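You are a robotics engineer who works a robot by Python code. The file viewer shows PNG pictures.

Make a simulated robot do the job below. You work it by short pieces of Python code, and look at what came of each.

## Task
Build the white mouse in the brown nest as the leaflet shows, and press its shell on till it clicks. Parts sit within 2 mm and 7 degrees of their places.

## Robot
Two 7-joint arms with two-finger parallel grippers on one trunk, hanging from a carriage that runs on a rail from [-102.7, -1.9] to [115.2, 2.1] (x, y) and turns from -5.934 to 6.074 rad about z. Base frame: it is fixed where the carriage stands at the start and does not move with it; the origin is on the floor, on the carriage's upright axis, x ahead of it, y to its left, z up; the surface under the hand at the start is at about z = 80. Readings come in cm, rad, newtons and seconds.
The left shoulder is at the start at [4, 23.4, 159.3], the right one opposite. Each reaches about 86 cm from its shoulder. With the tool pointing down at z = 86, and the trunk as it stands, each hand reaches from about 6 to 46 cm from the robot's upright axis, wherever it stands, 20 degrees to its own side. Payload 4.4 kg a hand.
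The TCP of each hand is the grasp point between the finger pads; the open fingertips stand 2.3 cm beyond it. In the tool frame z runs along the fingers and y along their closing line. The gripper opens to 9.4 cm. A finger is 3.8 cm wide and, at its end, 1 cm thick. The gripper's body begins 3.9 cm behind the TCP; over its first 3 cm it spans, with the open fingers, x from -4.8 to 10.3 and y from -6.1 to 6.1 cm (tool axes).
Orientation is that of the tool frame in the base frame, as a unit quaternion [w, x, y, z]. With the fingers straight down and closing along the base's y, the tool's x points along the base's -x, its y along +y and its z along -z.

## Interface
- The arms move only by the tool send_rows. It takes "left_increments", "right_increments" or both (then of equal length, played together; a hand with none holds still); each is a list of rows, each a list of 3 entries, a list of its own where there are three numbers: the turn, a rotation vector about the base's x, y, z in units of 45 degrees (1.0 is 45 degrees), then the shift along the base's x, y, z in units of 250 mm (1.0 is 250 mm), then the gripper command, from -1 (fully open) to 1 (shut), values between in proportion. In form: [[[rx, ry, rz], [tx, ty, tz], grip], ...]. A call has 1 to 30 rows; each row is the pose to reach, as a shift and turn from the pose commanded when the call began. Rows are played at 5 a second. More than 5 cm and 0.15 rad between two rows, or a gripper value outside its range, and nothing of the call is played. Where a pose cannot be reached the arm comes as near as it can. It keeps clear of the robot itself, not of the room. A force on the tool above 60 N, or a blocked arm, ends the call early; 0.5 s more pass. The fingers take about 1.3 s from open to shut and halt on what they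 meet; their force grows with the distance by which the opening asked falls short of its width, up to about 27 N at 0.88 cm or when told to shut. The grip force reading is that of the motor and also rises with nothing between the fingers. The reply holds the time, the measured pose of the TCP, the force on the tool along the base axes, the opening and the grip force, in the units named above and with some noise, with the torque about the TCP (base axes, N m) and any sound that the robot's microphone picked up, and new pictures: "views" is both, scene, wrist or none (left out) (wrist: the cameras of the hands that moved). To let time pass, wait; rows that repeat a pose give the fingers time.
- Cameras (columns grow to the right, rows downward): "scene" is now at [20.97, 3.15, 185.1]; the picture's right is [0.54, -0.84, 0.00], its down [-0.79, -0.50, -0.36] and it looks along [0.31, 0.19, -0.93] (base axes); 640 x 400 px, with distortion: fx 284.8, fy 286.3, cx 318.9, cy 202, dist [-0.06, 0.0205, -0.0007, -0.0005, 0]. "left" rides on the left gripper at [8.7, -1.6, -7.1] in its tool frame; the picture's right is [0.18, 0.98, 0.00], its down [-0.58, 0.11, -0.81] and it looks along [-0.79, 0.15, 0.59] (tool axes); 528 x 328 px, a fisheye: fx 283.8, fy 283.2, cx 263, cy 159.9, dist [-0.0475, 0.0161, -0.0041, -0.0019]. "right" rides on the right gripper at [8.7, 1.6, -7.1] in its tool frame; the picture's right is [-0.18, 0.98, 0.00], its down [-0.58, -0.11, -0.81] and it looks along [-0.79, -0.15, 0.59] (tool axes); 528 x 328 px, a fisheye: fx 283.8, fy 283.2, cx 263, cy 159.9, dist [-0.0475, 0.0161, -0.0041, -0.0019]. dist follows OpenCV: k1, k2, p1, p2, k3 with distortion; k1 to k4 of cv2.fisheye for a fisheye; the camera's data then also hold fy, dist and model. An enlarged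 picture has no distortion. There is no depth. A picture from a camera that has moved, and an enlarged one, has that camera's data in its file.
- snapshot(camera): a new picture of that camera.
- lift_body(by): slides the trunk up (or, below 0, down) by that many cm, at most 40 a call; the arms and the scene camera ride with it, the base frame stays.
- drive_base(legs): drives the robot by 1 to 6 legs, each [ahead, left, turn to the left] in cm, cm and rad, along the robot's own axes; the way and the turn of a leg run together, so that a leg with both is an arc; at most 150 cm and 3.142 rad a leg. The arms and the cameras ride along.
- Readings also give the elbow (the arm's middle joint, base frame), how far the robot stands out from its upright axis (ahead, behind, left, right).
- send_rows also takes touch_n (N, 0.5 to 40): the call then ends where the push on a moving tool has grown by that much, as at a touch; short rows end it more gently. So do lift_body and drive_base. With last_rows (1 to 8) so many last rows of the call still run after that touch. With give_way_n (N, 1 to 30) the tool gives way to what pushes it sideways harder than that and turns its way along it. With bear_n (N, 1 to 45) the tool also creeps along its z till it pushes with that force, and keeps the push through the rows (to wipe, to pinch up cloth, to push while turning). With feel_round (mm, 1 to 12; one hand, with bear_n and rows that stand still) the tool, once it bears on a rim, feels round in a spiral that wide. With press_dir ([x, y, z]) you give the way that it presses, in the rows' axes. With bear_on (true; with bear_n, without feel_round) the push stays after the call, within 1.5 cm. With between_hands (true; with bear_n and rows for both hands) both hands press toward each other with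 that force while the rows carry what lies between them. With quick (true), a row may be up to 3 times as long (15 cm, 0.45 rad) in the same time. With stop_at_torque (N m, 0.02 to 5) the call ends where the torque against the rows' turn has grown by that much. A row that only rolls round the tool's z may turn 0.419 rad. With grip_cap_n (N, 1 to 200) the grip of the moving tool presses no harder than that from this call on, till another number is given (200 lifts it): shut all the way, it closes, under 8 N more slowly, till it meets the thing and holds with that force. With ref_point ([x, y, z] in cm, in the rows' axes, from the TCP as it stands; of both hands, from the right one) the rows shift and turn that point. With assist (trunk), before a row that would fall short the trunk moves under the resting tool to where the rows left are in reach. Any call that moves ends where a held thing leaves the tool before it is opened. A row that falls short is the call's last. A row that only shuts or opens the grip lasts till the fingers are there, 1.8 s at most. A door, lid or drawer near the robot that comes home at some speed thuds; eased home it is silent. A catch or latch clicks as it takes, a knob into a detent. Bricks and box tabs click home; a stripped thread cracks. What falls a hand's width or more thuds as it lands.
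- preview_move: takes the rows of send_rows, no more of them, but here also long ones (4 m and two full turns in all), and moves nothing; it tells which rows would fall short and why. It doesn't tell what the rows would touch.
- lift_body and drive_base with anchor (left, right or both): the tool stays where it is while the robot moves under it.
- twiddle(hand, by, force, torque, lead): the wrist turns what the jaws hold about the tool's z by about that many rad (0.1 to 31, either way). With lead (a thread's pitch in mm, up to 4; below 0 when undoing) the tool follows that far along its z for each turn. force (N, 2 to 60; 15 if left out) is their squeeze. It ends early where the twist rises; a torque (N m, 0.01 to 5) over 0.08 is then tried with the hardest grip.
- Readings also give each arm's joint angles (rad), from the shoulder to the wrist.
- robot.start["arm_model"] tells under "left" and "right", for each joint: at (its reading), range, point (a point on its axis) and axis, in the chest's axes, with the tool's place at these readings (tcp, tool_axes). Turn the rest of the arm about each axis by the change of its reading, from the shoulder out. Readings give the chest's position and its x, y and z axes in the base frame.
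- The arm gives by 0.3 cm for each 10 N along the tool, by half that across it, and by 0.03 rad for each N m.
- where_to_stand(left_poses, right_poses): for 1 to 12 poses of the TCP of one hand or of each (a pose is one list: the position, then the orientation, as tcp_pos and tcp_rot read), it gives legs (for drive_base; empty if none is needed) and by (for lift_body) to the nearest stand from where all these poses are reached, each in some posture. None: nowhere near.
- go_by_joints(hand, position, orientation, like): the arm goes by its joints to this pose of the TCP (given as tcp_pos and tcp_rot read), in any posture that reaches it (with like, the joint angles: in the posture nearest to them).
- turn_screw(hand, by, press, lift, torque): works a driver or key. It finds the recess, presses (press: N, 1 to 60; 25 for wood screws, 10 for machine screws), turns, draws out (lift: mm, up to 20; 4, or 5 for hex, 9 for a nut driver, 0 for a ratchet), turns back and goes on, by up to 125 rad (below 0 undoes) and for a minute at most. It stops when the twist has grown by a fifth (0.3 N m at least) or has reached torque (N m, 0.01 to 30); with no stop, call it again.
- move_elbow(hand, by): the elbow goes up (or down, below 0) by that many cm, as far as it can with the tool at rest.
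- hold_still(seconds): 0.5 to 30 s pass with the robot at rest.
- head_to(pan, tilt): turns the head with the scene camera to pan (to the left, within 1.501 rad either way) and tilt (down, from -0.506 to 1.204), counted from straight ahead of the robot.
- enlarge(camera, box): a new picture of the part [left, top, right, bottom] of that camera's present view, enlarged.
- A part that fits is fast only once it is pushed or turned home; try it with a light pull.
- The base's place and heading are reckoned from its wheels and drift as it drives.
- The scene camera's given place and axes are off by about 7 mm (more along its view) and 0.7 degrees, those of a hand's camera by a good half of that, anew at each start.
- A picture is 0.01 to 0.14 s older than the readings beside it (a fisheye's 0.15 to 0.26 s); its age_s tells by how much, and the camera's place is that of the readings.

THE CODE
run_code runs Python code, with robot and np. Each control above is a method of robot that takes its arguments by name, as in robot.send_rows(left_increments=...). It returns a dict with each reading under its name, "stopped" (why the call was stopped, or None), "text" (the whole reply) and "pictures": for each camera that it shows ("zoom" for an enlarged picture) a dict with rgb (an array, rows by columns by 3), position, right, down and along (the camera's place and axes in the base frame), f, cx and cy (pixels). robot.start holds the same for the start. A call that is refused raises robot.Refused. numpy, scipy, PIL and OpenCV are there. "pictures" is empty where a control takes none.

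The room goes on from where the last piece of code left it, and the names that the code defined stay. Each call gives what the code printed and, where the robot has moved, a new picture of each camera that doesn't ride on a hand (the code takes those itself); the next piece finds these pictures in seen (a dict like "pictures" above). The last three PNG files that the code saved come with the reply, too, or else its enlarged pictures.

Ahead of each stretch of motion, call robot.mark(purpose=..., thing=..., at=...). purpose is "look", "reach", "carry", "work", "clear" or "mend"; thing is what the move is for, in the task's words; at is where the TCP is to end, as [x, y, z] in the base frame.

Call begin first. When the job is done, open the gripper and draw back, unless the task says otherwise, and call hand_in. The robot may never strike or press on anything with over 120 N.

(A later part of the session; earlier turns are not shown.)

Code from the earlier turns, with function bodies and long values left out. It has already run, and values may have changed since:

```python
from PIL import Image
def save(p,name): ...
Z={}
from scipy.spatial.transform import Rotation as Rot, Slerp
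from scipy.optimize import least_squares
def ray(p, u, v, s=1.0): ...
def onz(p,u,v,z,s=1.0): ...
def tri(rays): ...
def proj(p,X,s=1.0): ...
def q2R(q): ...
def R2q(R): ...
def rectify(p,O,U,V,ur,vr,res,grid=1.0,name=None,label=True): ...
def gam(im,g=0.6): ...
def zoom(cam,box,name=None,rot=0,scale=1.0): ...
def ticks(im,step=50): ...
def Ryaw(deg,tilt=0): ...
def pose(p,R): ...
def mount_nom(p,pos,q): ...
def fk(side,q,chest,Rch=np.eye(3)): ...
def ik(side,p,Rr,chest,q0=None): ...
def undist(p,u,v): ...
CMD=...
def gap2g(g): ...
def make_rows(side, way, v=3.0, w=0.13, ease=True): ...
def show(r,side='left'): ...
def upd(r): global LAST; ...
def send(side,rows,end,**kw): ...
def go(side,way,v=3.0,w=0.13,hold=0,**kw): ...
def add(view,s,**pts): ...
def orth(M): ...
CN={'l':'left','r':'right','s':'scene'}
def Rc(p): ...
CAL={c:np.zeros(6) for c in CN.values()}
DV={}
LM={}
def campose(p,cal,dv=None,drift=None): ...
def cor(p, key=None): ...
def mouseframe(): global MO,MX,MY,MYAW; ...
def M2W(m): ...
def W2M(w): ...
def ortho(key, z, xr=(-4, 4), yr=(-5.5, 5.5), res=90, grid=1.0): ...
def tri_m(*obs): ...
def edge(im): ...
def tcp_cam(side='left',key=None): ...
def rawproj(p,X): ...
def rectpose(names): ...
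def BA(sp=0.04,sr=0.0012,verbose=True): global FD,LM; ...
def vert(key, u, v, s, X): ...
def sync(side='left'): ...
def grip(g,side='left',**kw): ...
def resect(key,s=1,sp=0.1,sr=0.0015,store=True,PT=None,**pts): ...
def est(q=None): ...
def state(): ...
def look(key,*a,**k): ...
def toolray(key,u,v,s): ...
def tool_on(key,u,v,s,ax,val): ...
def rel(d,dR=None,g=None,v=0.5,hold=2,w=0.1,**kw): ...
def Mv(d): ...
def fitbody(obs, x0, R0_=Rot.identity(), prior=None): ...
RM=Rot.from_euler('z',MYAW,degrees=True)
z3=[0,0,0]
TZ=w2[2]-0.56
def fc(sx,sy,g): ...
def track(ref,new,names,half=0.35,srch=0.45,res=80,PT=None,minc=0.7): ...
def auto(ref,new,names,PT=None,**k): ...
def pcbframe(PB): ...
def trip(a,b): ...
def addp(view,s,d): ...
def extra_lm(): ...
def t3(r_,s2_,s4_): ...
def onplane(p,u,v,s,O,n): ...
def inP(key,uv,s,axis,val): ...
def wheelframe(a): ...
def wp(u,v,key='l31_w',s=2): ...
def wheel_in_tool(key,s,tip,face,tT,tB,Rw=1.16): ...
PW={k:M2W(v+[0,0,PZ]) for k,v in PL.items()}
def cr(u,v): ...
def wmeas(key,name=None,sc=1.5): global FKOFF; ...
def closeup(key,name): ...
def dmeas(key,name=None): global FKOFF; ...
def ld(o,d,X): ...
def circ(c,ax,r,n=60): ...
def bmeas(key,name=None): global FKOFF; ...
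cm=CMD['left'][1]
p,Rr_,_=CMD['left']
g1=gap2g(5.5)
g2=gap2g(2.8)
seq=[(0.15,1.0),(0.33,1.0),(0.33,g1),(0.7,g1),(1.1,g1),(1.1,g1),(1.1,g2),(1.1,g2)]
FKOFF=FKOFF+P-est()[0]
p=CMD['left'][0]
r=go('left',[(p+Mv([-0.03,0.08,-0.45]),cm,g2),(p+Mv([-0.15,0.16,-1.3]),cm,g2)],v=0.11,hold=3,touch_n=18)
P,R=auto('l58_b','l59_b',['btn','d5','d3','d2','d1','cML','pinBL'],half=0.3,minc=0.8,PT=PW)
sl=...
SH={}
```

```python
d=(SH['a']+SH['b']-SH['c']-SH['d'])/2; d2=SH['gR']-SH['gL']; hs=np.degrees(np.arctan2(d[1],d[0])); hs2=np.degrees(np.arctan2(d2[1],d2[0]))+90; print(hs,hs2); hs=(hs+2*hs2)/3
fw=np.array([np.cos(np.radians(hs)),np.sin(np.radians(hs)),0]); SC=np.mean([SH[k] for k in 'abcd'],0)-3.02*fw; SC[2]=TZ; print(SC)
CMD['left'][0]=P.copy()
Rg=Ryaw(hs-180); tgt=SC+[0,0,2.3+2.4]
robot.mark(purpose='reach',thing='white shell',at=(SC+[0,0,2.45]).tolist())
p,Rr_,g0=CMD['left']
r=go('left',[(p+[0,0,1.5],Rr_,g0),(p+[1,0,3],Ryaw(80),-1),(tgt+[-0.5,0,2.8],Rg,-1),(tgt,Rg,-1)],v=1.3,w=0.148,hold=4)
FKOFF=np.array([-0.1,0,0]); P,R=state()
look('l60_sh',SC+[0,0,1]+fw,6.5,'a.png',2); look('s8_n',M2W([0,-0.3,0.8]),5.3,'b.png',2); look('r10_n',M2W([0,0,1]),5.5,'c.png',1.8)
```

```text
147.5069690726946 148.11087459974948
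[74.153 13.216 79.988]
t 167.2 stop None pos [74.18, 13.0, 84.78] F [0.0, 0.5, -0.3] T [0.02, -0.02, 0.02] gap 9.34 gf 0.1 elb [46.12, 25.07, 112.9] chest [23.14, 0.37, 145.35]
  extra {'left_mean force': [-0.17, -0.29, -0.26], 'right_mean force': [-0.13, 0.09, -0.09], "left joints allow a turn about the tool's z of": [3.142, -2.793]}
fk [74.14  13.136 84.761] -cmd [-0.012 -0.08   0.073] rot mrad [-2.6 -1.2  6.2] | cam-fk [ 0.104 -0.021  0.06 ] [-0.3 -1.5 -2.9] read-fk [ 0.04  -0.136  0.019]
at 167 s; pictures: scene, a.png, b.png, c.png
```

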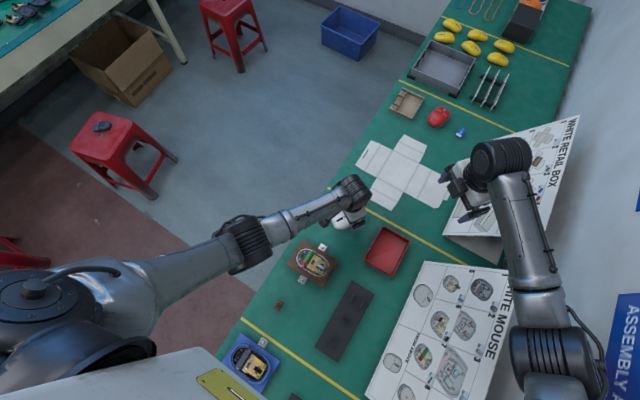

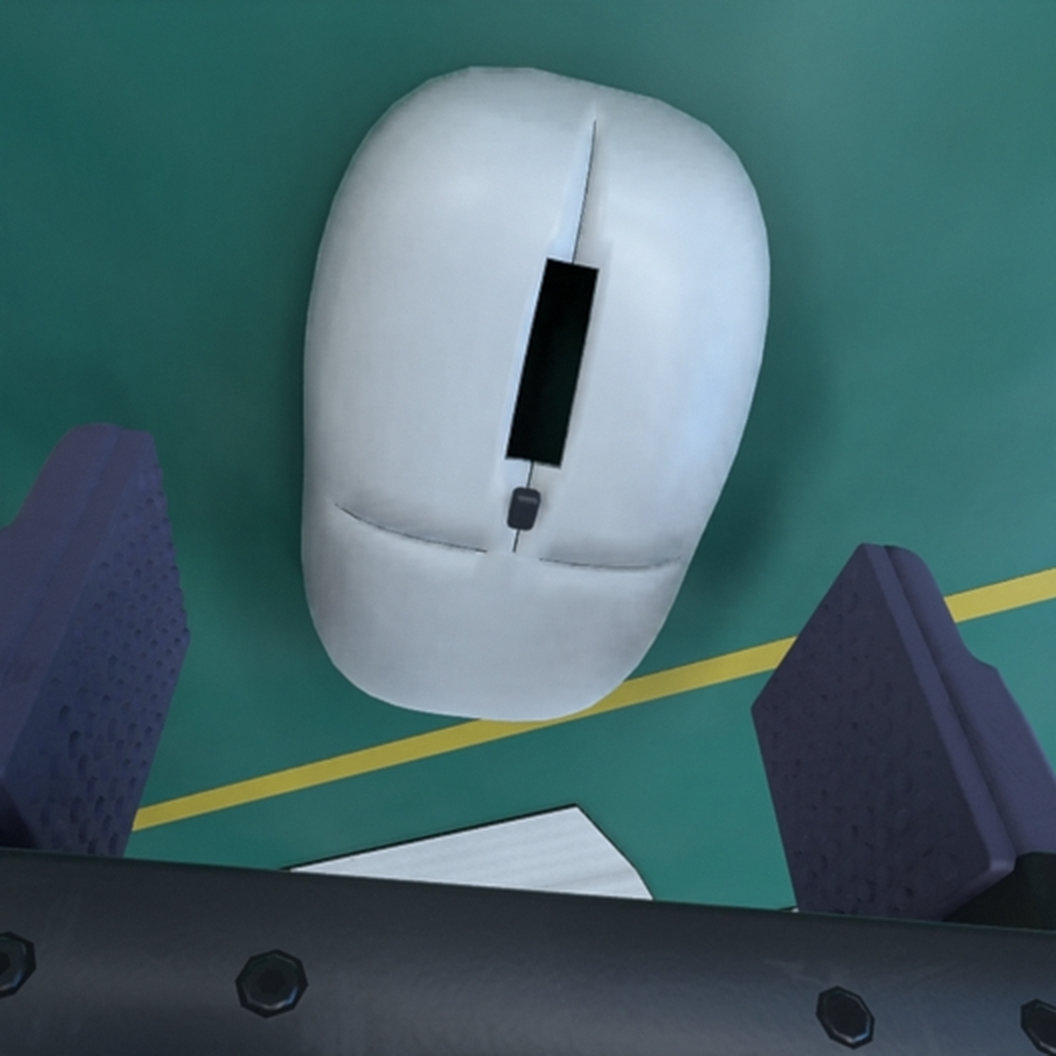

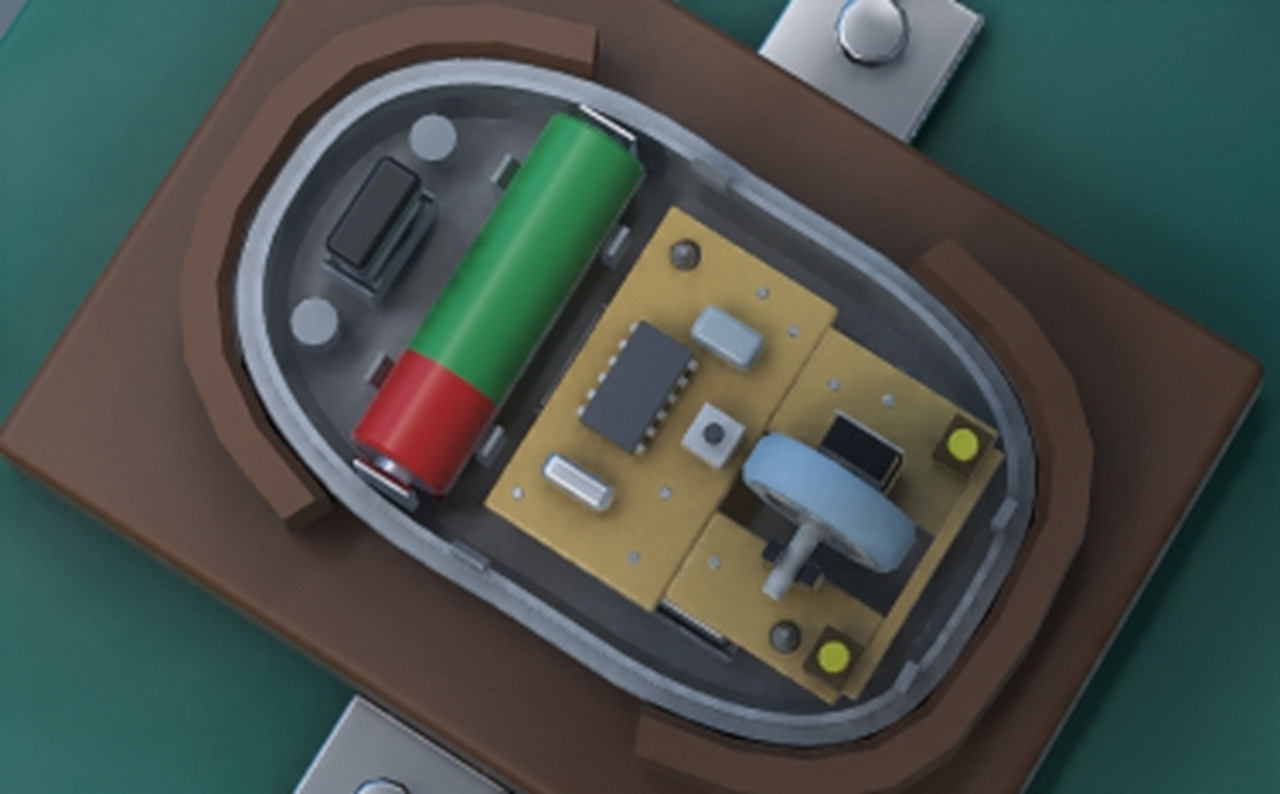

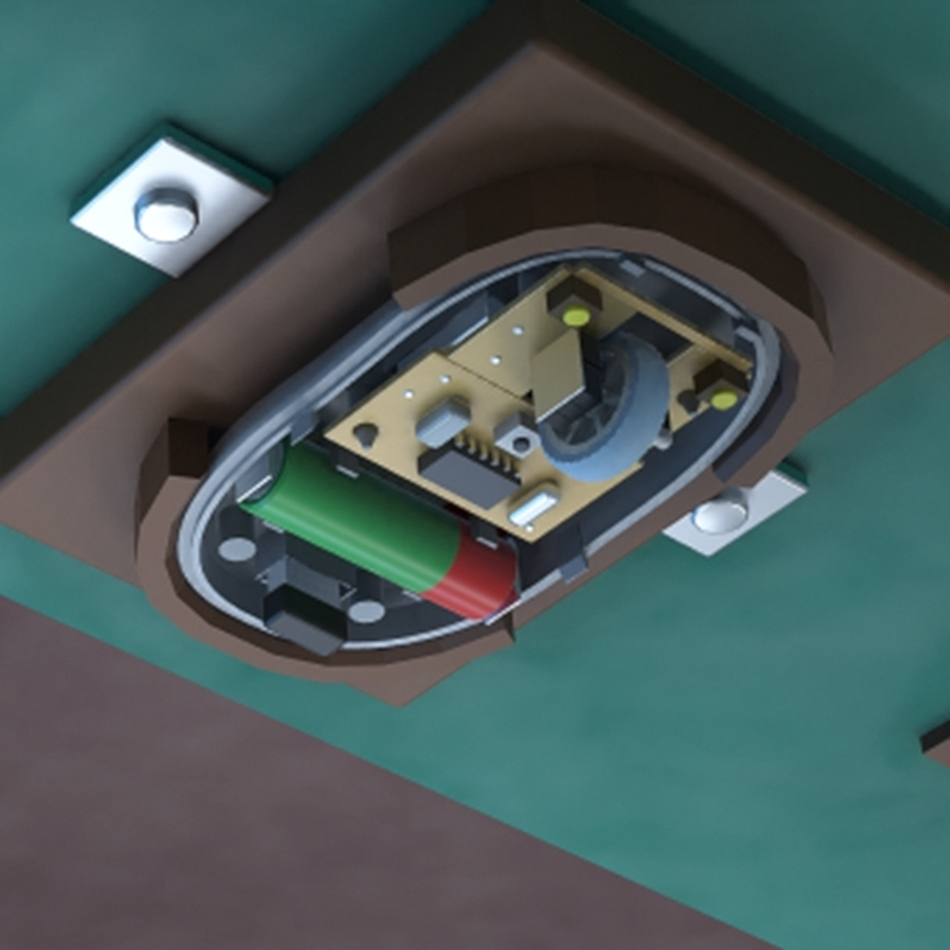

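```python
resect('s8_n',2,PT=PW,sr=0.003,swL=(963,444),swR=(833,657),btn=(714,433),d1=(888,400),d4=(762,293),d7=(517,493),bossL=(433,137),bossR=(314,321))
resect('r10_n',1.8,PT=PW,swL=(576,317),swR=(724,400),btn=(522,446),d1=(518,331),d4=(409,394),bossL=(237,549),bossR=(366,611))
print('dongle top',tri_m(('s8_n',373,207,2),('r10_n',305,633,1.8)),'axle end',tri_m(('s8_n',771,594,2),('r10_n',664,439,1.8)))
print('battery',W2M(onz(cor('s8_n'),598,139,MO[2]+0.675,2)),W2M(onz(cor('s8_n'),396,466,MO[2]+0.675,2)))
SO={'l2_shell':(1.6,dict(a=(559,350),b=(602,378),c=(496,529),d=(444,496),btn=(441,553),gL=(228,451),gR=(581,661),hL=(381,574),hR=(436,606),e=(411,587))),
's7_sh':(1.8,dict(a=(378,476),b=(361,444),c=(484,374),d=(501,411),btn=(524,374),gL=(630,497),gR=(492,235),hL=(574,376),hR=(553,335),e=(562,356))),
'r9_sh':(1.8,dict(a=(605,652),b=(569,663),c=(492,591),d=(541,577),btn=(494,564),gL=(649,458),gR=(304,553),hL=(497,523),hR=(441,540),e=(471,531))),
'l60_sh':(2,dict(a=(547,258),b=(599,268),c=(560,467),d=(506,457),btn=(522,514),gL=(337,505),gR=(681,558),hL=(486,552),hR=(540,559),e=(514,551)))}
ks=list(SO['l60_sh'][1]); vs=list(SO)
X0=np.array([tri([ray(cor(v),*SO[v][1][k],SO[v][0]) for v in vs])[0] for k in ks])
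def f(x):
    X=x[:3*len(ks)].reshape(-1,3); dv=x[3*len(ks):].reshape(-1,6); res=[]
    for v,d in zip(vs,dv):
        p=Z[v]; o,Rr=campose(p,CAL[CN[v[0]]],d); Y=(X-o)@Rr; uv=(np.array([SO[v][1][k] for k in ks])+.5)/SO[v][0]-.5
        res+=[((np.stack([p['cx']+p['f']*Y[:,0]/Y[:,2],p['cy']+p['f']*Y[:,1]/Y[:,2]],1)-uv)/np.hypot(0.55,0.01*p['f']/Y[:,2:3])).ravel(),d[:3]/0.08,d[3:]/0.0015]
    return np.concatenate(res)
so=least_squares(f,np.r_[X0.ravel(),np.zeros(6*len(vs))],loss='soft_l1',f_scale=1.5,x_scale='jac'); print(so.cost,len(so.fun))
SH=dict(zip(ks,so.x[:3*len(ks)].reshape(-1,3)))
for v,d in zip(vs,so.x[3*len(ks):].reshape(-1,6)): DV[v.split('_')[0]]=d; print(v,d[:3])
d=(SH['a']+SH['b'])/2-(SH['hL']+SH['hR']+SH['e'])/3; d2=SH['gR']-SH['gL']; h1=np.degrees(np.arctan2(d[1],d[0])); h2=np.degrees(np.arctan2(d2[1],d2[0]))+90; print(h1,h2); hs=(h1+h2)/2
RS=Rot.from_euler('z',hs+90,degrees=True); SC=np.mean([SH[k] for k in 'abcd'],0)+RS.apply([0,3.02,0]); SC[2]=TZ
for k in ks: print(k,np.round(RS.inv().apply(SH[k]-SC),2),end='; ')
print()
for uv in [(392,106),(428,82),(469,67),(532,69),(595,84),(657,100),(706,124),(735,155)]: print(np.round(RS.inv().apply(onz(cor('l60_sh'),*uv,TZ,2)-SC),2),end=' ')
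A=rectify(cor('s7_sh'),SC+[0,0,0.1],RS.apply([0,1,0]),RS.apply([1,0,0]),(-6,6),(-4,4),85)
B=rectify(cor('r9_sh'),SC+[0,0,0.05],RS.apply([0,1,0]),RS.apply([1,0,0]),(-6,6),(0,4),85)
C=rectify(cor('s8_n'),M2W([0,0,0.55]),MY,MX,(-6,6),(-4,4),85)
Image.fromarray(np.vstack([A,B,C])).save('a.png')
```

```text
s8_n dv [ 0.013  0.026 -0.077] [-0.039 -0.438  3.269] sd [0.093 0.093 0.085] res [-0.7 -1.1  1.  -0.9 -1.7  0.9  0.2 -0.3 -1.1  0.5  0.2  1.8  0.7  0.1  1.3 -0.9]
r10_n dv [-0.071  0.029 -0.041] [-0.56  -0.213  1.118] sd [0.07  0.062 0.073] res [-0.7  1.   0.  -1.   0.2  0.3 -0.3  0.1  0.   0.6  0.5 -0.4  0.3 -0.7]
dongle top (array([0.052, 3.864, 1.784]), array([0.011, 0.011])) axle end (array([-1.335, -2.982,  1.458]), array([0.012, 0.012]))
battery [2.492 2.064 0.675] [-2.411  1.994  0.675]
14.122472019976865 104
l2_shell [-0.024 -0.05   0.041]
s7_sh [0.019 0.026 0.007]
r9_sh [-0.016  0.011  0.009]
l60_sh [ 0.02   0.011 -0.061]
147.60738715496854 147.58918995401592
a [ 0.3  -4.09  1.57]; b [-0.3  -4.11  1.57]; c [-0.36 -1.93  2.29]; d [ 0.36 -1.94  2.28]; btn [ 0.   -1.34  2.52]; gL [ 2.52 -0.65  2.11]; gR [-2.53 -0.65  2.1 ]; hL [ 0.39 -0.63  2.6 ]; hR [-0.39 -0.64  2.61]; e [-0.01 -0.67  2.57]; 
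[ 2.25 -4.72  0.  ] [ 1.86 -5.02  0.  ] [ 1.43 -5.24  0.  ] [ 0.73 -5.36  0.  ] [-0.01 -5.37  0.  ] [-0.75 -5.36  0.  ] [-1.39 -5.26  0.  ] [-1.86 -5.03  0.  ]
at 167 s; pictures: a.png
```

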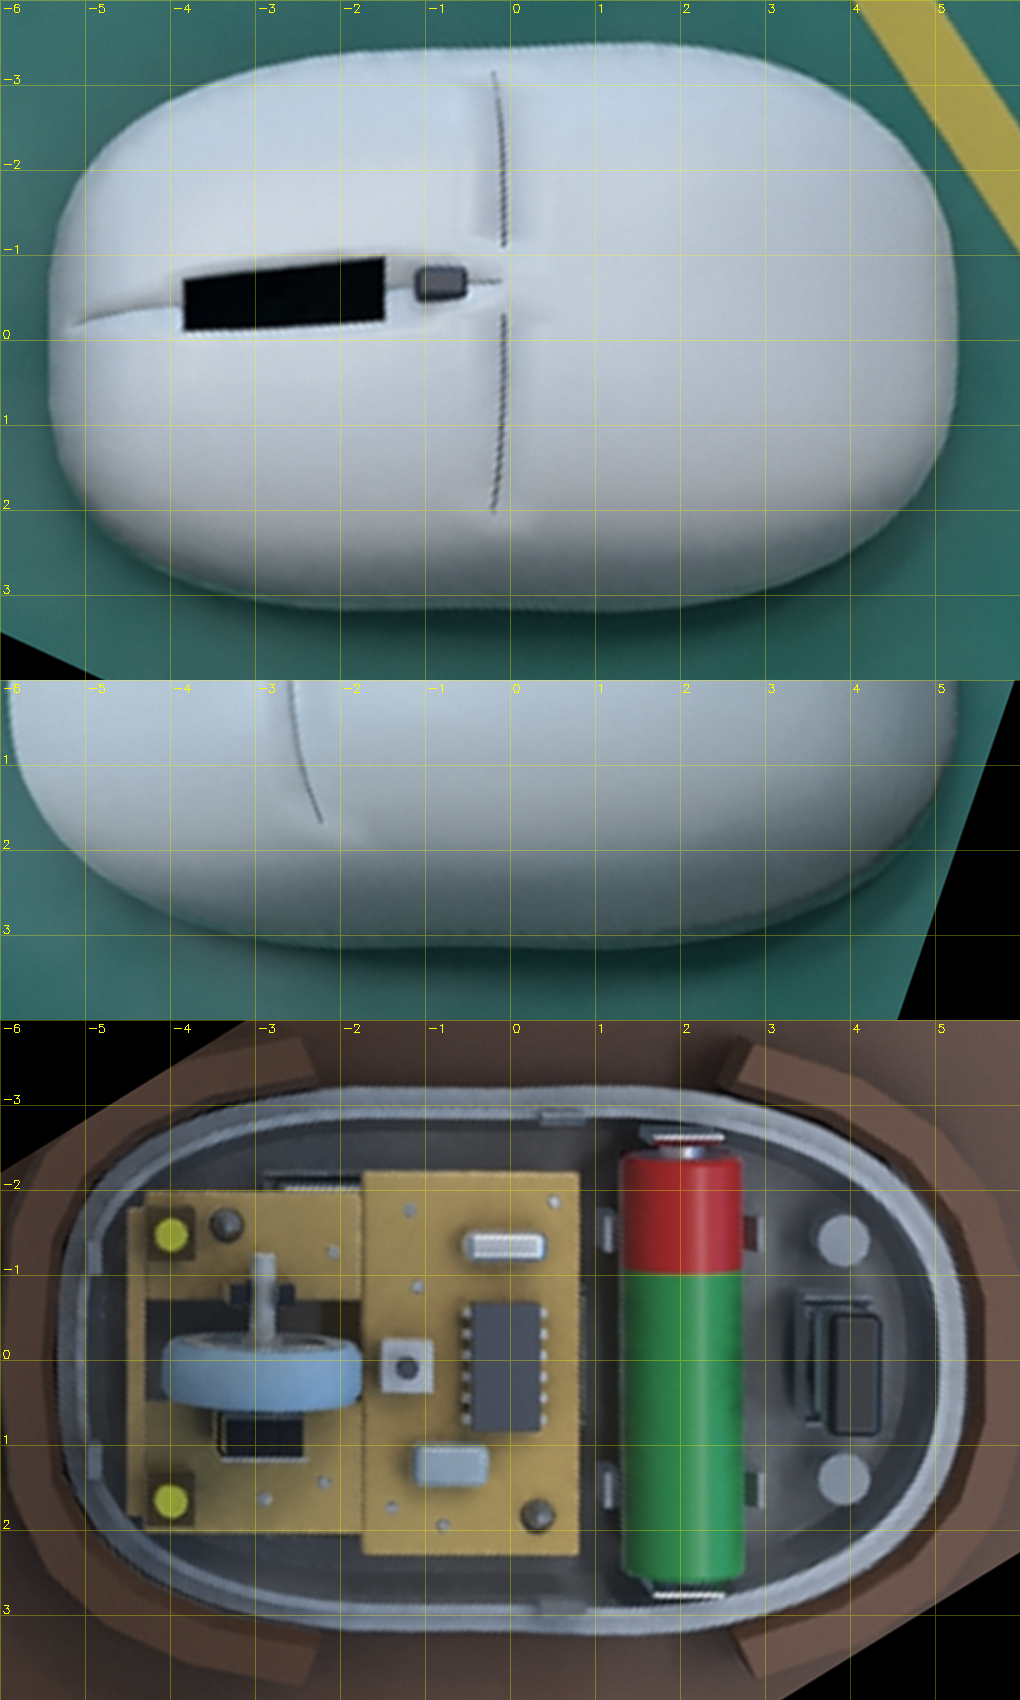

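```python
SC=SC+RS.apply([0,-0.06,0]); SL={k:RS.inv().apply(SH[k]-SC) for k in SH}
P,R=tcp_cam('left','l60_sh'); print(RS.inv().apply(P-SC),(R*(RS*Ryaw(90)).inv()).as_rotvec()*1e3); FKOFF=FKOFF+P-est()[0]
tgt=SC+RS.apply([0,-0.1,2.3+0.22])
r=rel(tgt-P,dR=(RS*Ryaw(90))*R.inv(),g=gap2g(7.6),v=0.6,hold=2)
P,R=state(); h=RS.inv().apply(P-SC); print(h)
if abs(h[0])<0.25 and abs(h[2]-2.5)<0.18:
    r=send('left',[[z3,z3,1.0]]*2,[CMD['left'][0],CMD['left'][1],1.0],grip_cap_n=18)
look('l61_sh',SC+[0,0,1]+fw,6.5,'a.png',1.8)
```

```text
[-0.046  0.282  4.771] [-2.848 -2.519  8.549]
t 168.7 stop None pos [74.1, 13.16, 82.61] F [-0.1, 0.3, -0.6] T [-0.05, -0.01, 0.03] gap 7.55 gf 0.0 elb [46.8, 23.84, 113.28] chest [23.14, 0.37, 145.35]
  extra {'left_mean force': [0.11, 0.23, -0.57], 'right_mean force': [0.05, 0.08, 0.12], "left joints allow a turn about the tool's z of": [3.142, -3.316]}
fk [74.023 13.333 82.66 ] -cmd [ 0.218 -0.049  0.222] rot mrad [ 2.2  0.7 -1.5] | cam-fk [-0.078 -0.027  0.009] [-0.6  0.  -1.2] read-fk [ 0.077 -0.173 -0.05 ]
[-0.094 -0.033  2.672]
t 170.1 stop None pos [73.85, 13.2, 82.56] F [1.4, -0.4, -0.7] T [-0.02, 0.03, 0.03] gap 6.36 gf 15.5 elb [46.8, 23.84, 113.28] chest [23.14, 0.37, 145.35]
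  extra {'left_mean force': [-0.01, 0.06, -0.06], 'right_mean force': [0.04, -0.08, -0.13], "left joints allow a turn about the tool's z of": [3.142, -3.316]}
at 170 s; pictures: scene, a.png
```

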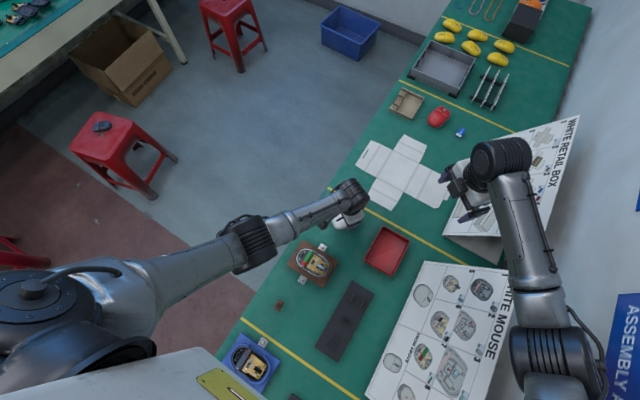

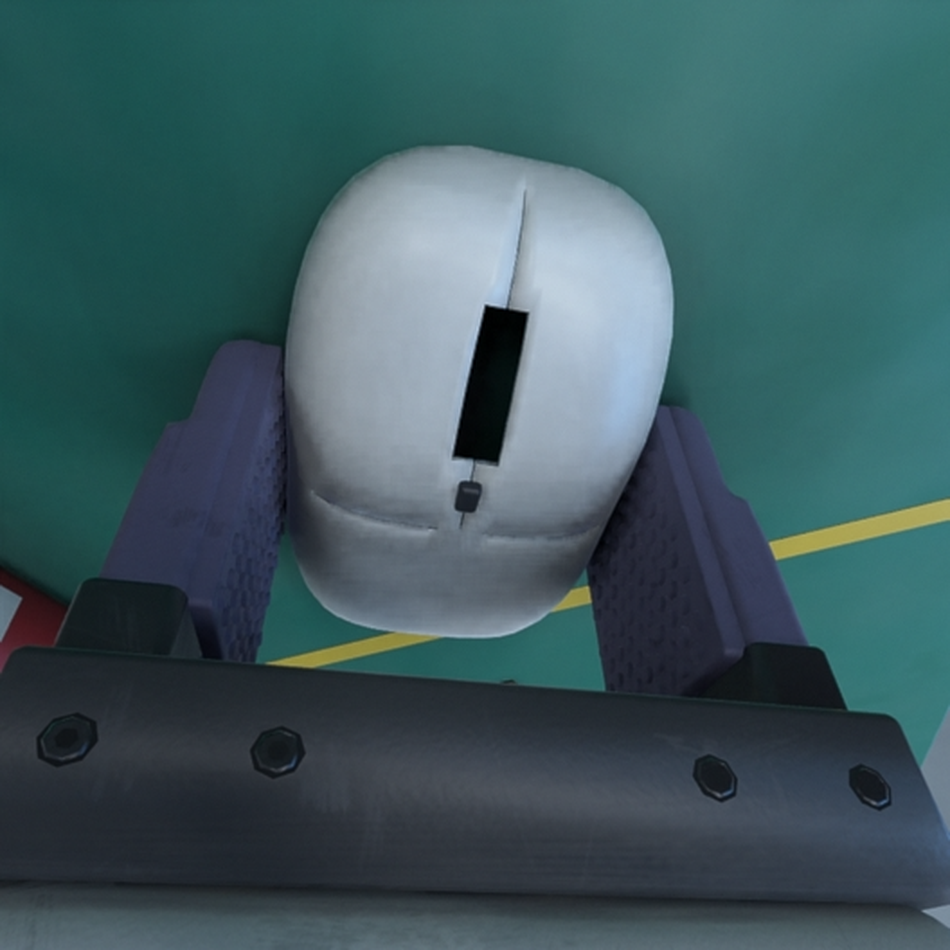

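```python
sp61=dict(a=(485,304),b=(529,312),c=(498,465),d=(453,457),btn=(467,501),gL=(312,492),gR=(600,528),hL=(436,529),hR=(486,536),e=(461,528))
P,R=resect('l61_sh',1.8,PT=SH,sp=0.15,sr=0.003,**sp61); print(RS.inv().apply(P-SC),(R*(RS*Ryaw(90)).inv()).as_rotvec()*1e3)
HS=(R.inv().apply(SC-P),R.inv()*RS); print(HS[0])
CMD['left'][0]=est()[0]-[0.1,0,0.1]; CMD['left'][1]=tcp_cam()[1]
Rp=RM*HS[1].inv(); tgt=M2W([0,0,2.0])-Rp.apply(HS[0])
robot.mark(purpose='carry',thing='white shell',at=(tgt-[0,0,1.3]).tolist())
p,Rr_,_=CMD['left']
way=[(p+[-0.2,0,2.5],Rr_,1),(p+[-3,0.2,5.6],Ryaw(-10),1),(tgt+[0,0,1.8],Rp,1),(tgt,Rp,1)]
rows,end=make_rows('left',way,1.3,0.145); print(len(rows),robot.preview_move(left_increments=rows)['text'])
r=send('left',rows+[rows[-1]]*4,end)
FKOFF=np.array([-0.08,0,-0.05]); P,R=state()
look('l62_sh',M2W([0,-1.5,2]),7.5,'a.png',2.3); look('r11_62',M2W([0,0,1.5]),7,'b.png',2)
```

```text
l61_sh dv [ 0.065  0.06  -0.112] [-0.865  1.64   0.121] sd [0.027 0.028 0.034] res [ 0.5  0.4  0.1 -1.1  0.3  0.8 -0.3  1.8  1.2 -0.9 -0.3  0.  -0.5 -1.5  1.3  0.4 -2.5 -1.1  0.1  1. ]
[-0.013 -0.093  2.521] [ 1.859  3.963 -4.714]
[-0.104 -0.011  2.52 ]
20 every row is in reach
t 175.0 stop None pos [54.88, 14.38, 86.32] F [-0.1, 1.1, -0.4] T [-0.01, -0.01, -0.03] gap 6.36 gf 15.8 elb [22.86, 18.12, 108.56] chest [23.13, 0.44, 145.4]
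  extra {'left_mean force': [-0.09, -0.09, -0.3], 'right_mean force': [0.09, -0.49, 0.09], "left joints allow a turn about the tool's z of": [6.283, 0.0]}
fk [54.935 14.528 86.346] -cmd [-0.03   0.077  0.085] rot mrad [-2.5 -2.   3.5] | cam-fk [-0.03  -0.097 -0.022] [-2.   3.  -4.4] read-fk [-0.055 -0.148 -0.026]
at 175 s; pictures: scene, a.png, b.png
```

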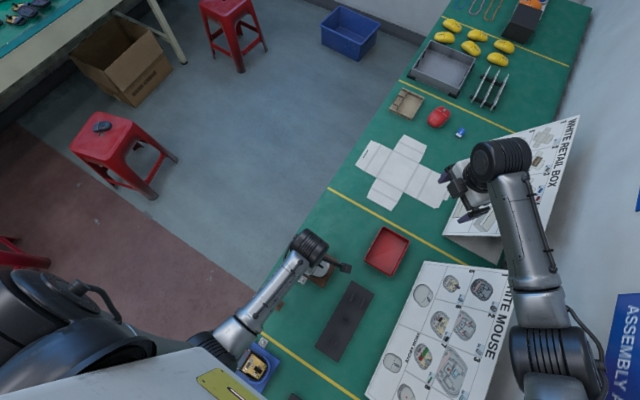

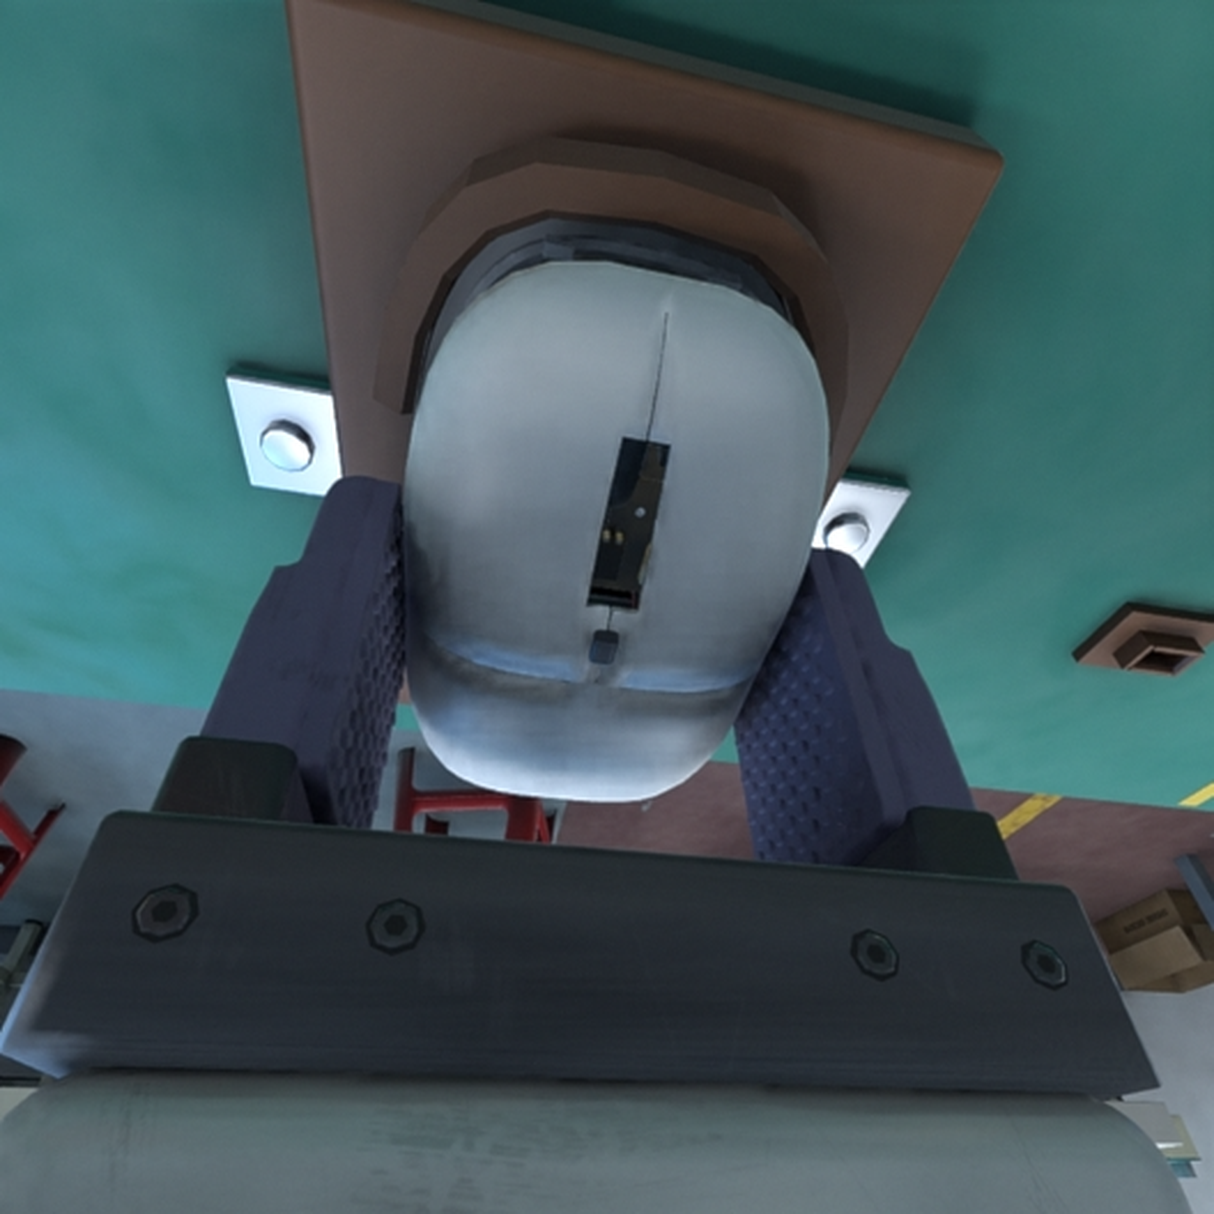

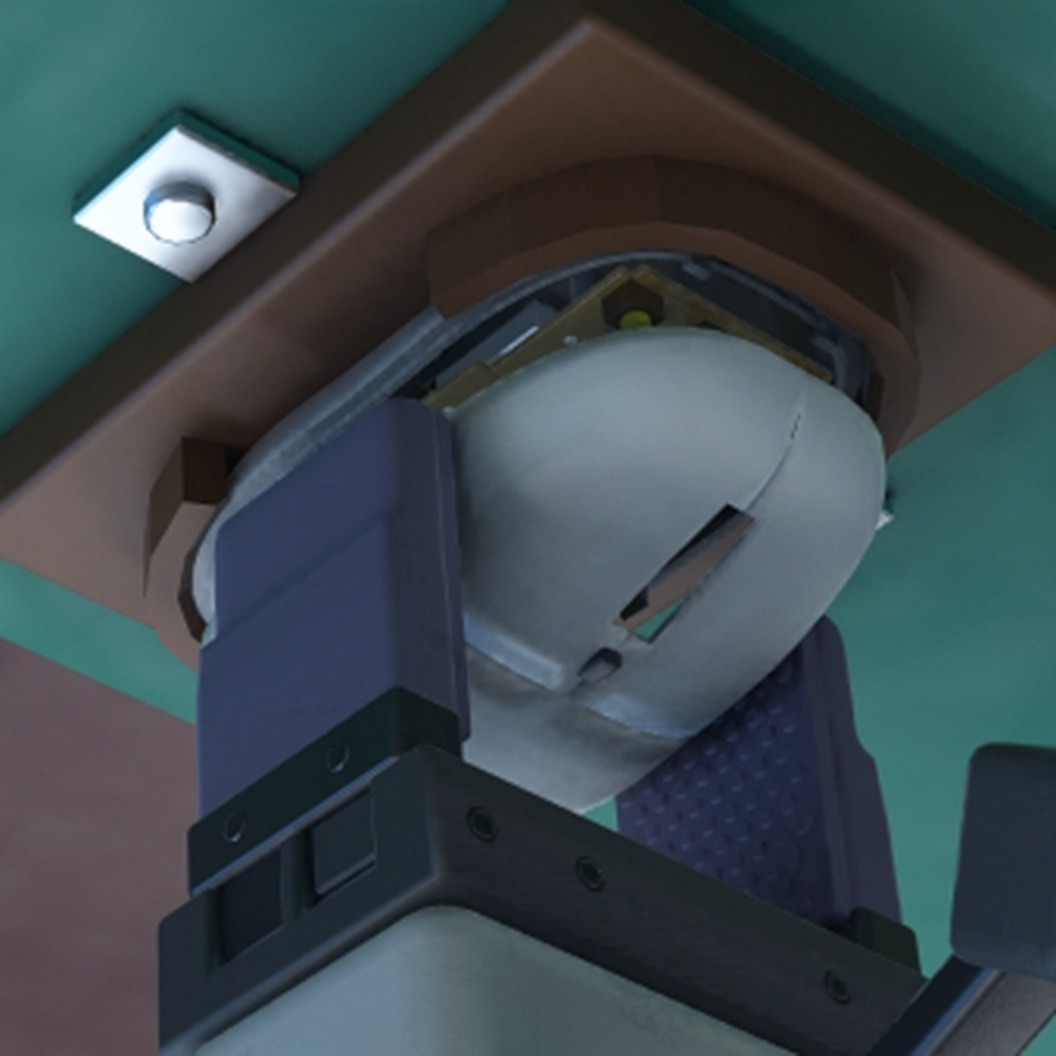

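```python
P,R=resect('l62_sh',2.3,tLF=(225,375),tLB=(250,486),tRF=(911,489),na=(538,161),nv1=(467,185),nv2=(415,238),nFL=(372,398))
print('fk err',P-est()[0]); FKOFF=FKOFF+P-est()[0]
print('shell by grip',W2M(P+R.apply(HS[0])),(RM.inv()*R*HS[1]).as_euler('xyz',degrees=True))
resect('r11_62',2,tLB=(75,219),tLF=(179,125),nBL=(185,502),nFL=(432,301),na=(659,222))
ob=[('l62_sh',2.3,SL[k],uv) for k,uv in dict(a=(623,436),b=(671,444),c=(638,611),d=(586,603),btn=(602,651)).items()]+[('r11_62',2,SL[k],uv) for k,uv in dict(a=(727,504),b=(756,518),c=(649,644),d=(613,623),btn=(601,668)).items()]
pb,Rb=fitbody(ob,M2W([0,0,2]),RM,prior=lambda p_,R_:(R_*(R*HS[1]).inv()).as_rotvec()/0.01); print(W2M(pb),(RM.inv()*Rb).as_euler('xyz',degrees=True))
# where the base sits in the nest now
for n,uv in dict(tLB=(71,221),tLF=(166,136),tRB=(708,557),nBL=(170,475)).items(): print(n,W2M(onz(cor('r10_n'),*uv,LM[n][2],1.8))-W2M(LM[n]))
for n,uv in dict(tLF=(982,14),nBL=(597,28),nFR=(635,749),nBR=(284,525)).items(): print(n,W2M(onz(cor('s8_n'),*uv,LM[n][2],2))-W2M(LM[n]))
```

```text
l62_sh dv [-0.019  0.    -0.033] [ 0.305  1.005 -0.094] sd [0.019 0.018 0.031] res [ 0.1  0.9  1.  -0.9 -0.2  1.5 -0.6 -0.6 -0.6  0.1  0.5 -0.7  0.3  0.3]
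fk err [-0.055 -0.094 -0.051]
shell by grip [-0.09  -0.026  2.033] [-0.241  0.118 -0.059]
r11_62 dv [ 0.602 -1.134  1.266] [-3.42   0.929 -4.896] sd [0.069 0.065 0.071] res [ -5.4   1.6  -8.3   5.2  -6.3  -8.  -14.6  -3.6  34.    4.8]
res [ 0.9 -4.   2.6 -4.2  0.7  3.  -0.1  3.   1.   2.9 -2.6  0.4 -0.7  1.5 -0.3 -1.2 -1.5 -0.7 -0.5 -1.  -1.2 -0.2 -0. ]
[ 0.016 -0.482  2.564] [-0.945  0.023 -0.088]
tLB [-0.009 -0.022  0.   ]
tLF [ 0.013 -0.065  0.   ]
tRB [-0.06   0.032  0.   ]
nBL [-0.024  0.007  0.   ]
tLF [0.021 0.063 0.   ]
nBL [-0.035  0.019  0.   ]
nFR [0.005 0.007 0.   ]
nBR [-0.096 -0.035  0.   ]
at 175 s; pictures: none, as the robot has not moved
```

```python
resect('r11_62',2,tLB=(75,219),tLF=(179,125),nBL=(185,502),nFL=(432,301),nv1=(659,222))
pb,Rb=fitbody(ob,M2W([0,0,2]),RM,prior=lambda p_,R_:(R_*(R*HS[1]).inv()).as_rotvec()/0.01); m=W2M(pb); print(m,(RM.inv()*Rb).as_euler('xyz',degrees=True))
m2=W2M(P+R.apply(HS[0]))
def smeas(key,name=None):
    global FKOFF
    look(key,M2W([0,-1.5,2]),7.5,name,2)
    P,R=auto('l62_sh',key,['tLF','tLB','tRF','na','nv1','nFL'],half=0.45,minc=0.8)
    m=W2M(P+R.apply(HS[0])); print('shell vis',m,(RM.inv()*R*HS[1]).as_euler('xyz',degrees=True),'fk err',P-est()[0]); FKOFF=FKOFF+P-est()[0]; return m
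if np.linalg.norm(m-m2)<0.12:
    m=(m+m2)/2
    r=rel(Mv([(0.01-m[0])*0.85,(0.0-m[1])*0.85,1.35-m[2]]),dR=Rot.from_rotvec(RM.apply(np.radians([0.2,-0.1,0]))),v=0.15,hold=3,touch_n=3); cm=CMD['left'][1]
    m=smeas('l63_sh','a.png')
```

```text
r11_62 dv [-0.032 -0.047  0.005] [ 0.057 -0.491  0.648] sd [0.068 0.064 0.07 ] res [-0.6  0.5 -0.2  2.4 -0.4 -1.7 -0.6 -0.7  1.8 -0.6]
res [-0.1  0.1 -0.3 -0.4 -0.6  1.1  0.2  1.3  0.7 -0.1 -0.5 -0.9  1.6  0.5  0.6 -0.6 -0.9 -0.4 -0.1 -0.2  0.1 -0.1 -0.2]
[-0.066 -0.034  2.049] [-0.206  0.043 -0.162]
t 177.0 stop None pos [55.07, 14.4, 85.72] F [-0.1, -0.2, 0.1] T [-0.06, -0.03, -0.01] gap 6.36 gf 15.1 elb [23.32, 18.21, 108.49] chest [23.13, 0.44, 145.4]
  extra {'left_mean force': [-0.05, -0.01, -0.04], 'right_mean force': [-0.02, 0.16, -0.38], "left joints allow a turn about the tool's z of": [6.283, 0.0]}
l63_sh dv [ 0.014 -0.067  0.029] [-0.332  0.569 -0.287] sd [0.019 0.018 0.031] res [ 0.1 -0.4  0.1 -0.4  0.5  0.5 -0.1  0.2 -0.   0.1 -0.3  0. ]
shell vis [0.002 0.028 1.264] [-0.16  -0.059 -0.052] fk err [0.055 0.05  0.003]
at 177 s; pictures: scene, a.png
```

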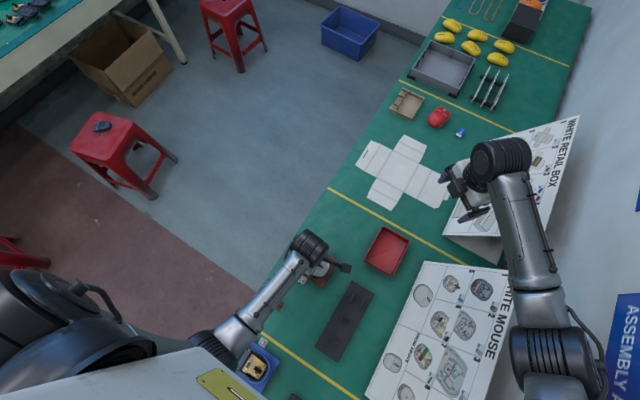

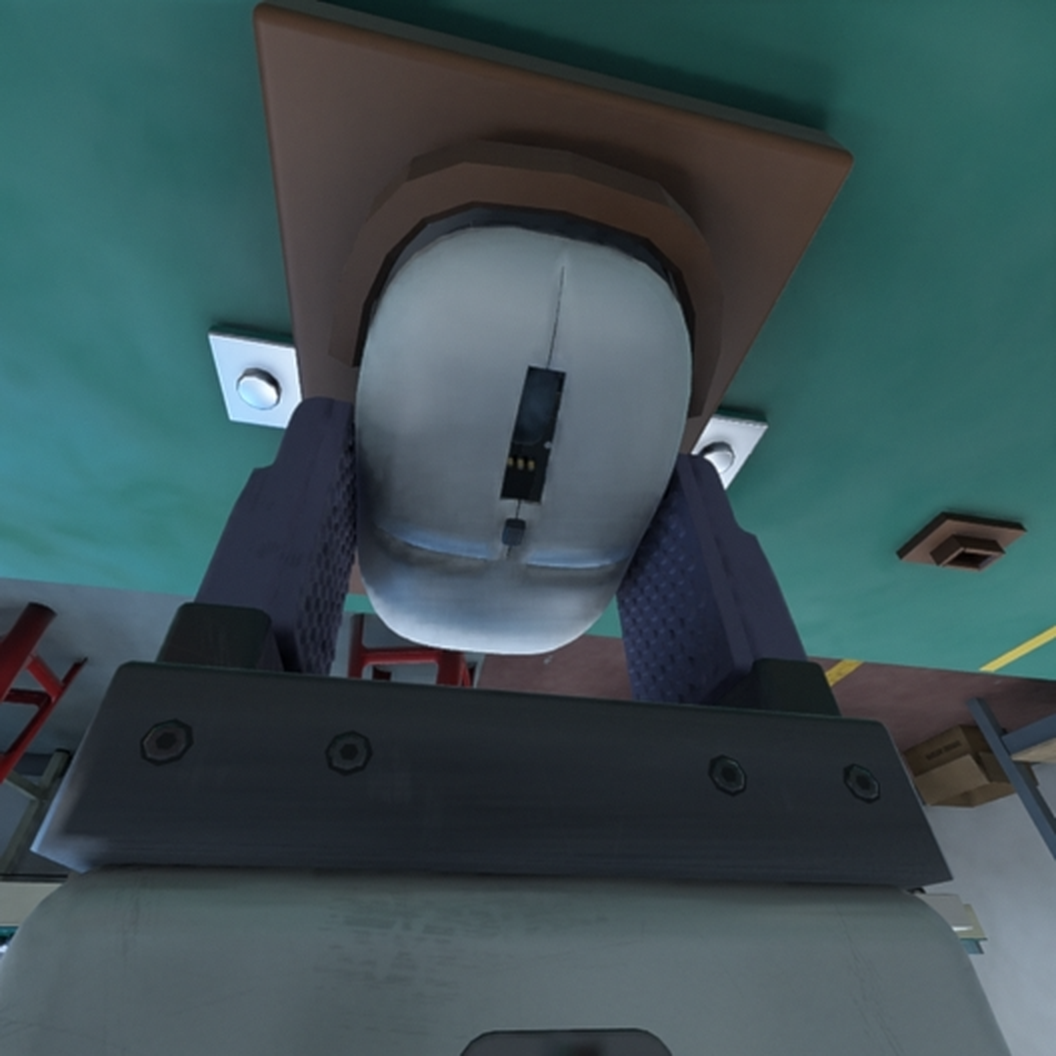

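```python
r=rel(Mv([0.0,-0.015,-0.72]),v=0.08,hold=3,touch_n=4,grip_cap_n=25)
if r['stopped']: CMD['left'][1]=cm
m=smeas('l64_sh'); look('l64_c',M2W([0,-3,1.8]),4.2,'a.png',1.6); look('r11_64',M2W([0,0,1.5]),7,'b.png',1.8)
```

```text
t 180.0 stop None pos [54.98, 14.35, 85.07] F [-0.3, 1.0, 2.1] T [0.05, 0.0, 0.02] gap 6.32 gf 26.2 elb [23.2, 18.16, 108.24] chest [23.13, 0.44, 145.4]
  extra {'left_mean force': [-0.35, -0.35, 2.49], 'right_mean force': [-0.16, 0.3, 0.01], "left joints allow a turn about the tool's z of": [6.283, -0.175]}
l64_sh dv [-0.006 -0.034 -0.106] [-0.295  0.381 -0.859] sd [0.018 0.018 0.031] res [ 0.2 -0.1  0.  -0.4 -0.2  0.5  0.3  0.5  0.2 -0.2 -0.5 -0.6]
shell vis [-0.033  0.008  0.706] [ 0.233 -0.172 -0.034] fk err [0.007 0.018 0.027]
at 180 s; pictures: scene, a.png, b.png
```

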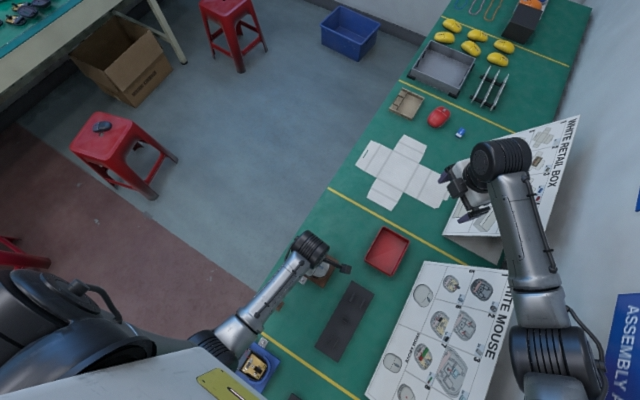

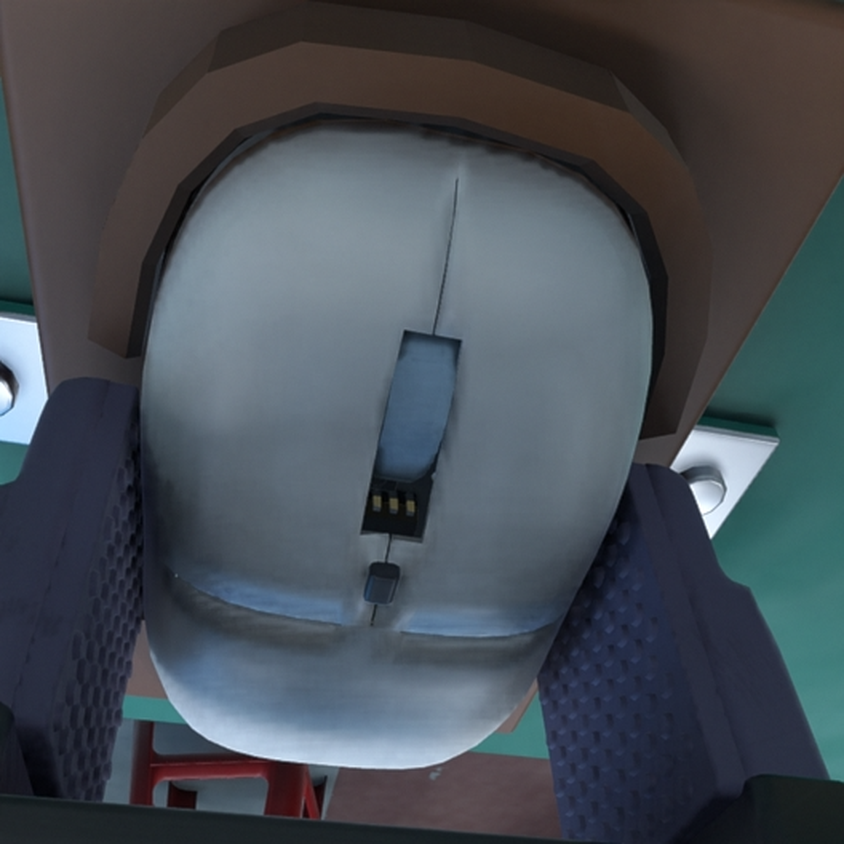

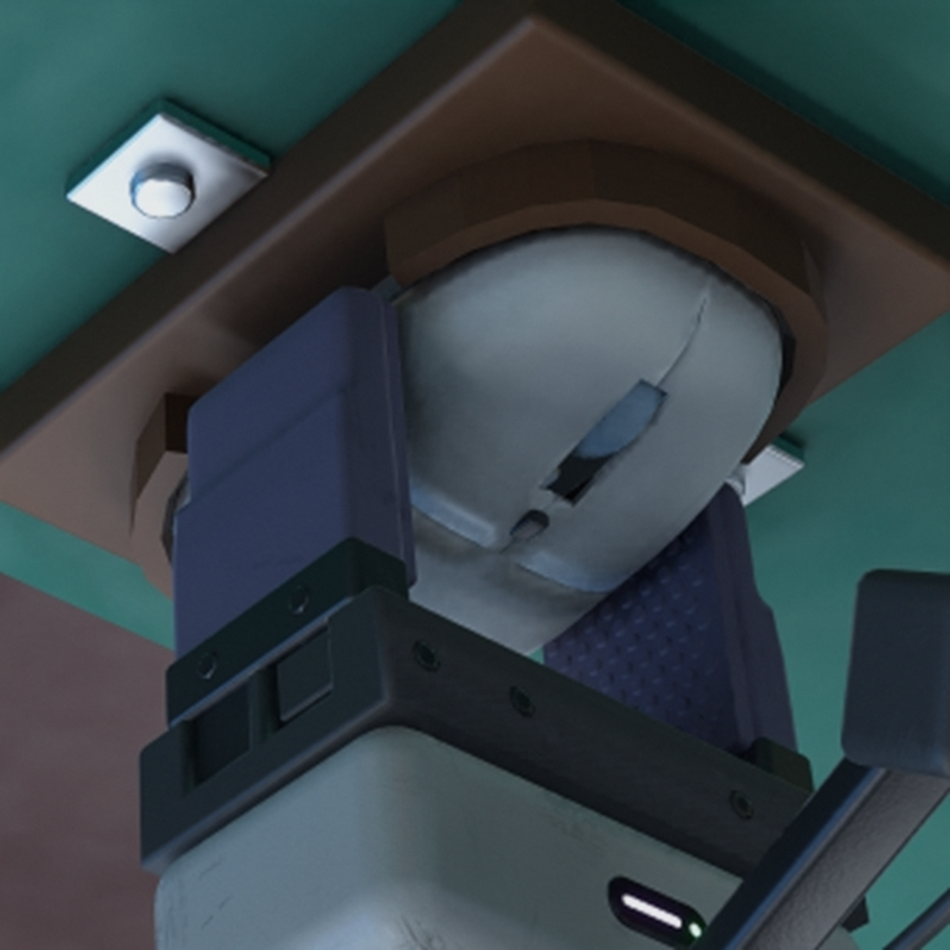

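```python
robot.mark(purpose='work',thing='white shell, press till it clicks',at=(est()[0]-[0,0,0.3]).tolist())
r=rel(Mv([-0.1,0.06,-1.25]),v=0.09,hold=2,touch_n=24)
if r['stopped']: CMD['left'][1]=cm
m=smeas('l65_sh'); look('l65_c',M2W([0,-3,1.8]),4.2,'a.png',1.6); look('r11_65',M2W([0,0,1.5]),7,'b.png',1.8)
```

```text
t 183.0 stop stopped in row 12 (left hand): the force on the tool changed by as much as was asked; the commanded pose now lies on the row's line, as far along as the tool got pos [54.88, 14.28, 84.98] F [0.7, 0.1, 0.8] T [0.04, 0.03, 0.04] gap 6.32 gf 26.0 elb [23.33, 18.04, 108.45] chest [23.15, 0.44, 145.38]
  extra {"left joints allow a turn about the tool's z of": [6.283, 0.0], 'heard': 'snap', 'stopped in row 12 (left hand)': "the force on the tool changed by as much as was asked; the commanded pose now lies on the row's line, as far along as the tool got"}
l65_sh dv [-0.028 -0.024 -0.069] [-0.168  0.615 -0.439] sd [0.018 0.018 0.031] res [ 0.3 -0.2  0.2 -0.4 -0.   0.6 -0.7  0.3  0.8 -0.5 -0.4  0. ]
shell vis [-0.017 -0.02   0.618] [ 0.607 -0.272  0.008] fk err [-0.007  0.028 -0.013]
at 183 s; pictures: scene, a.png, b.png
```

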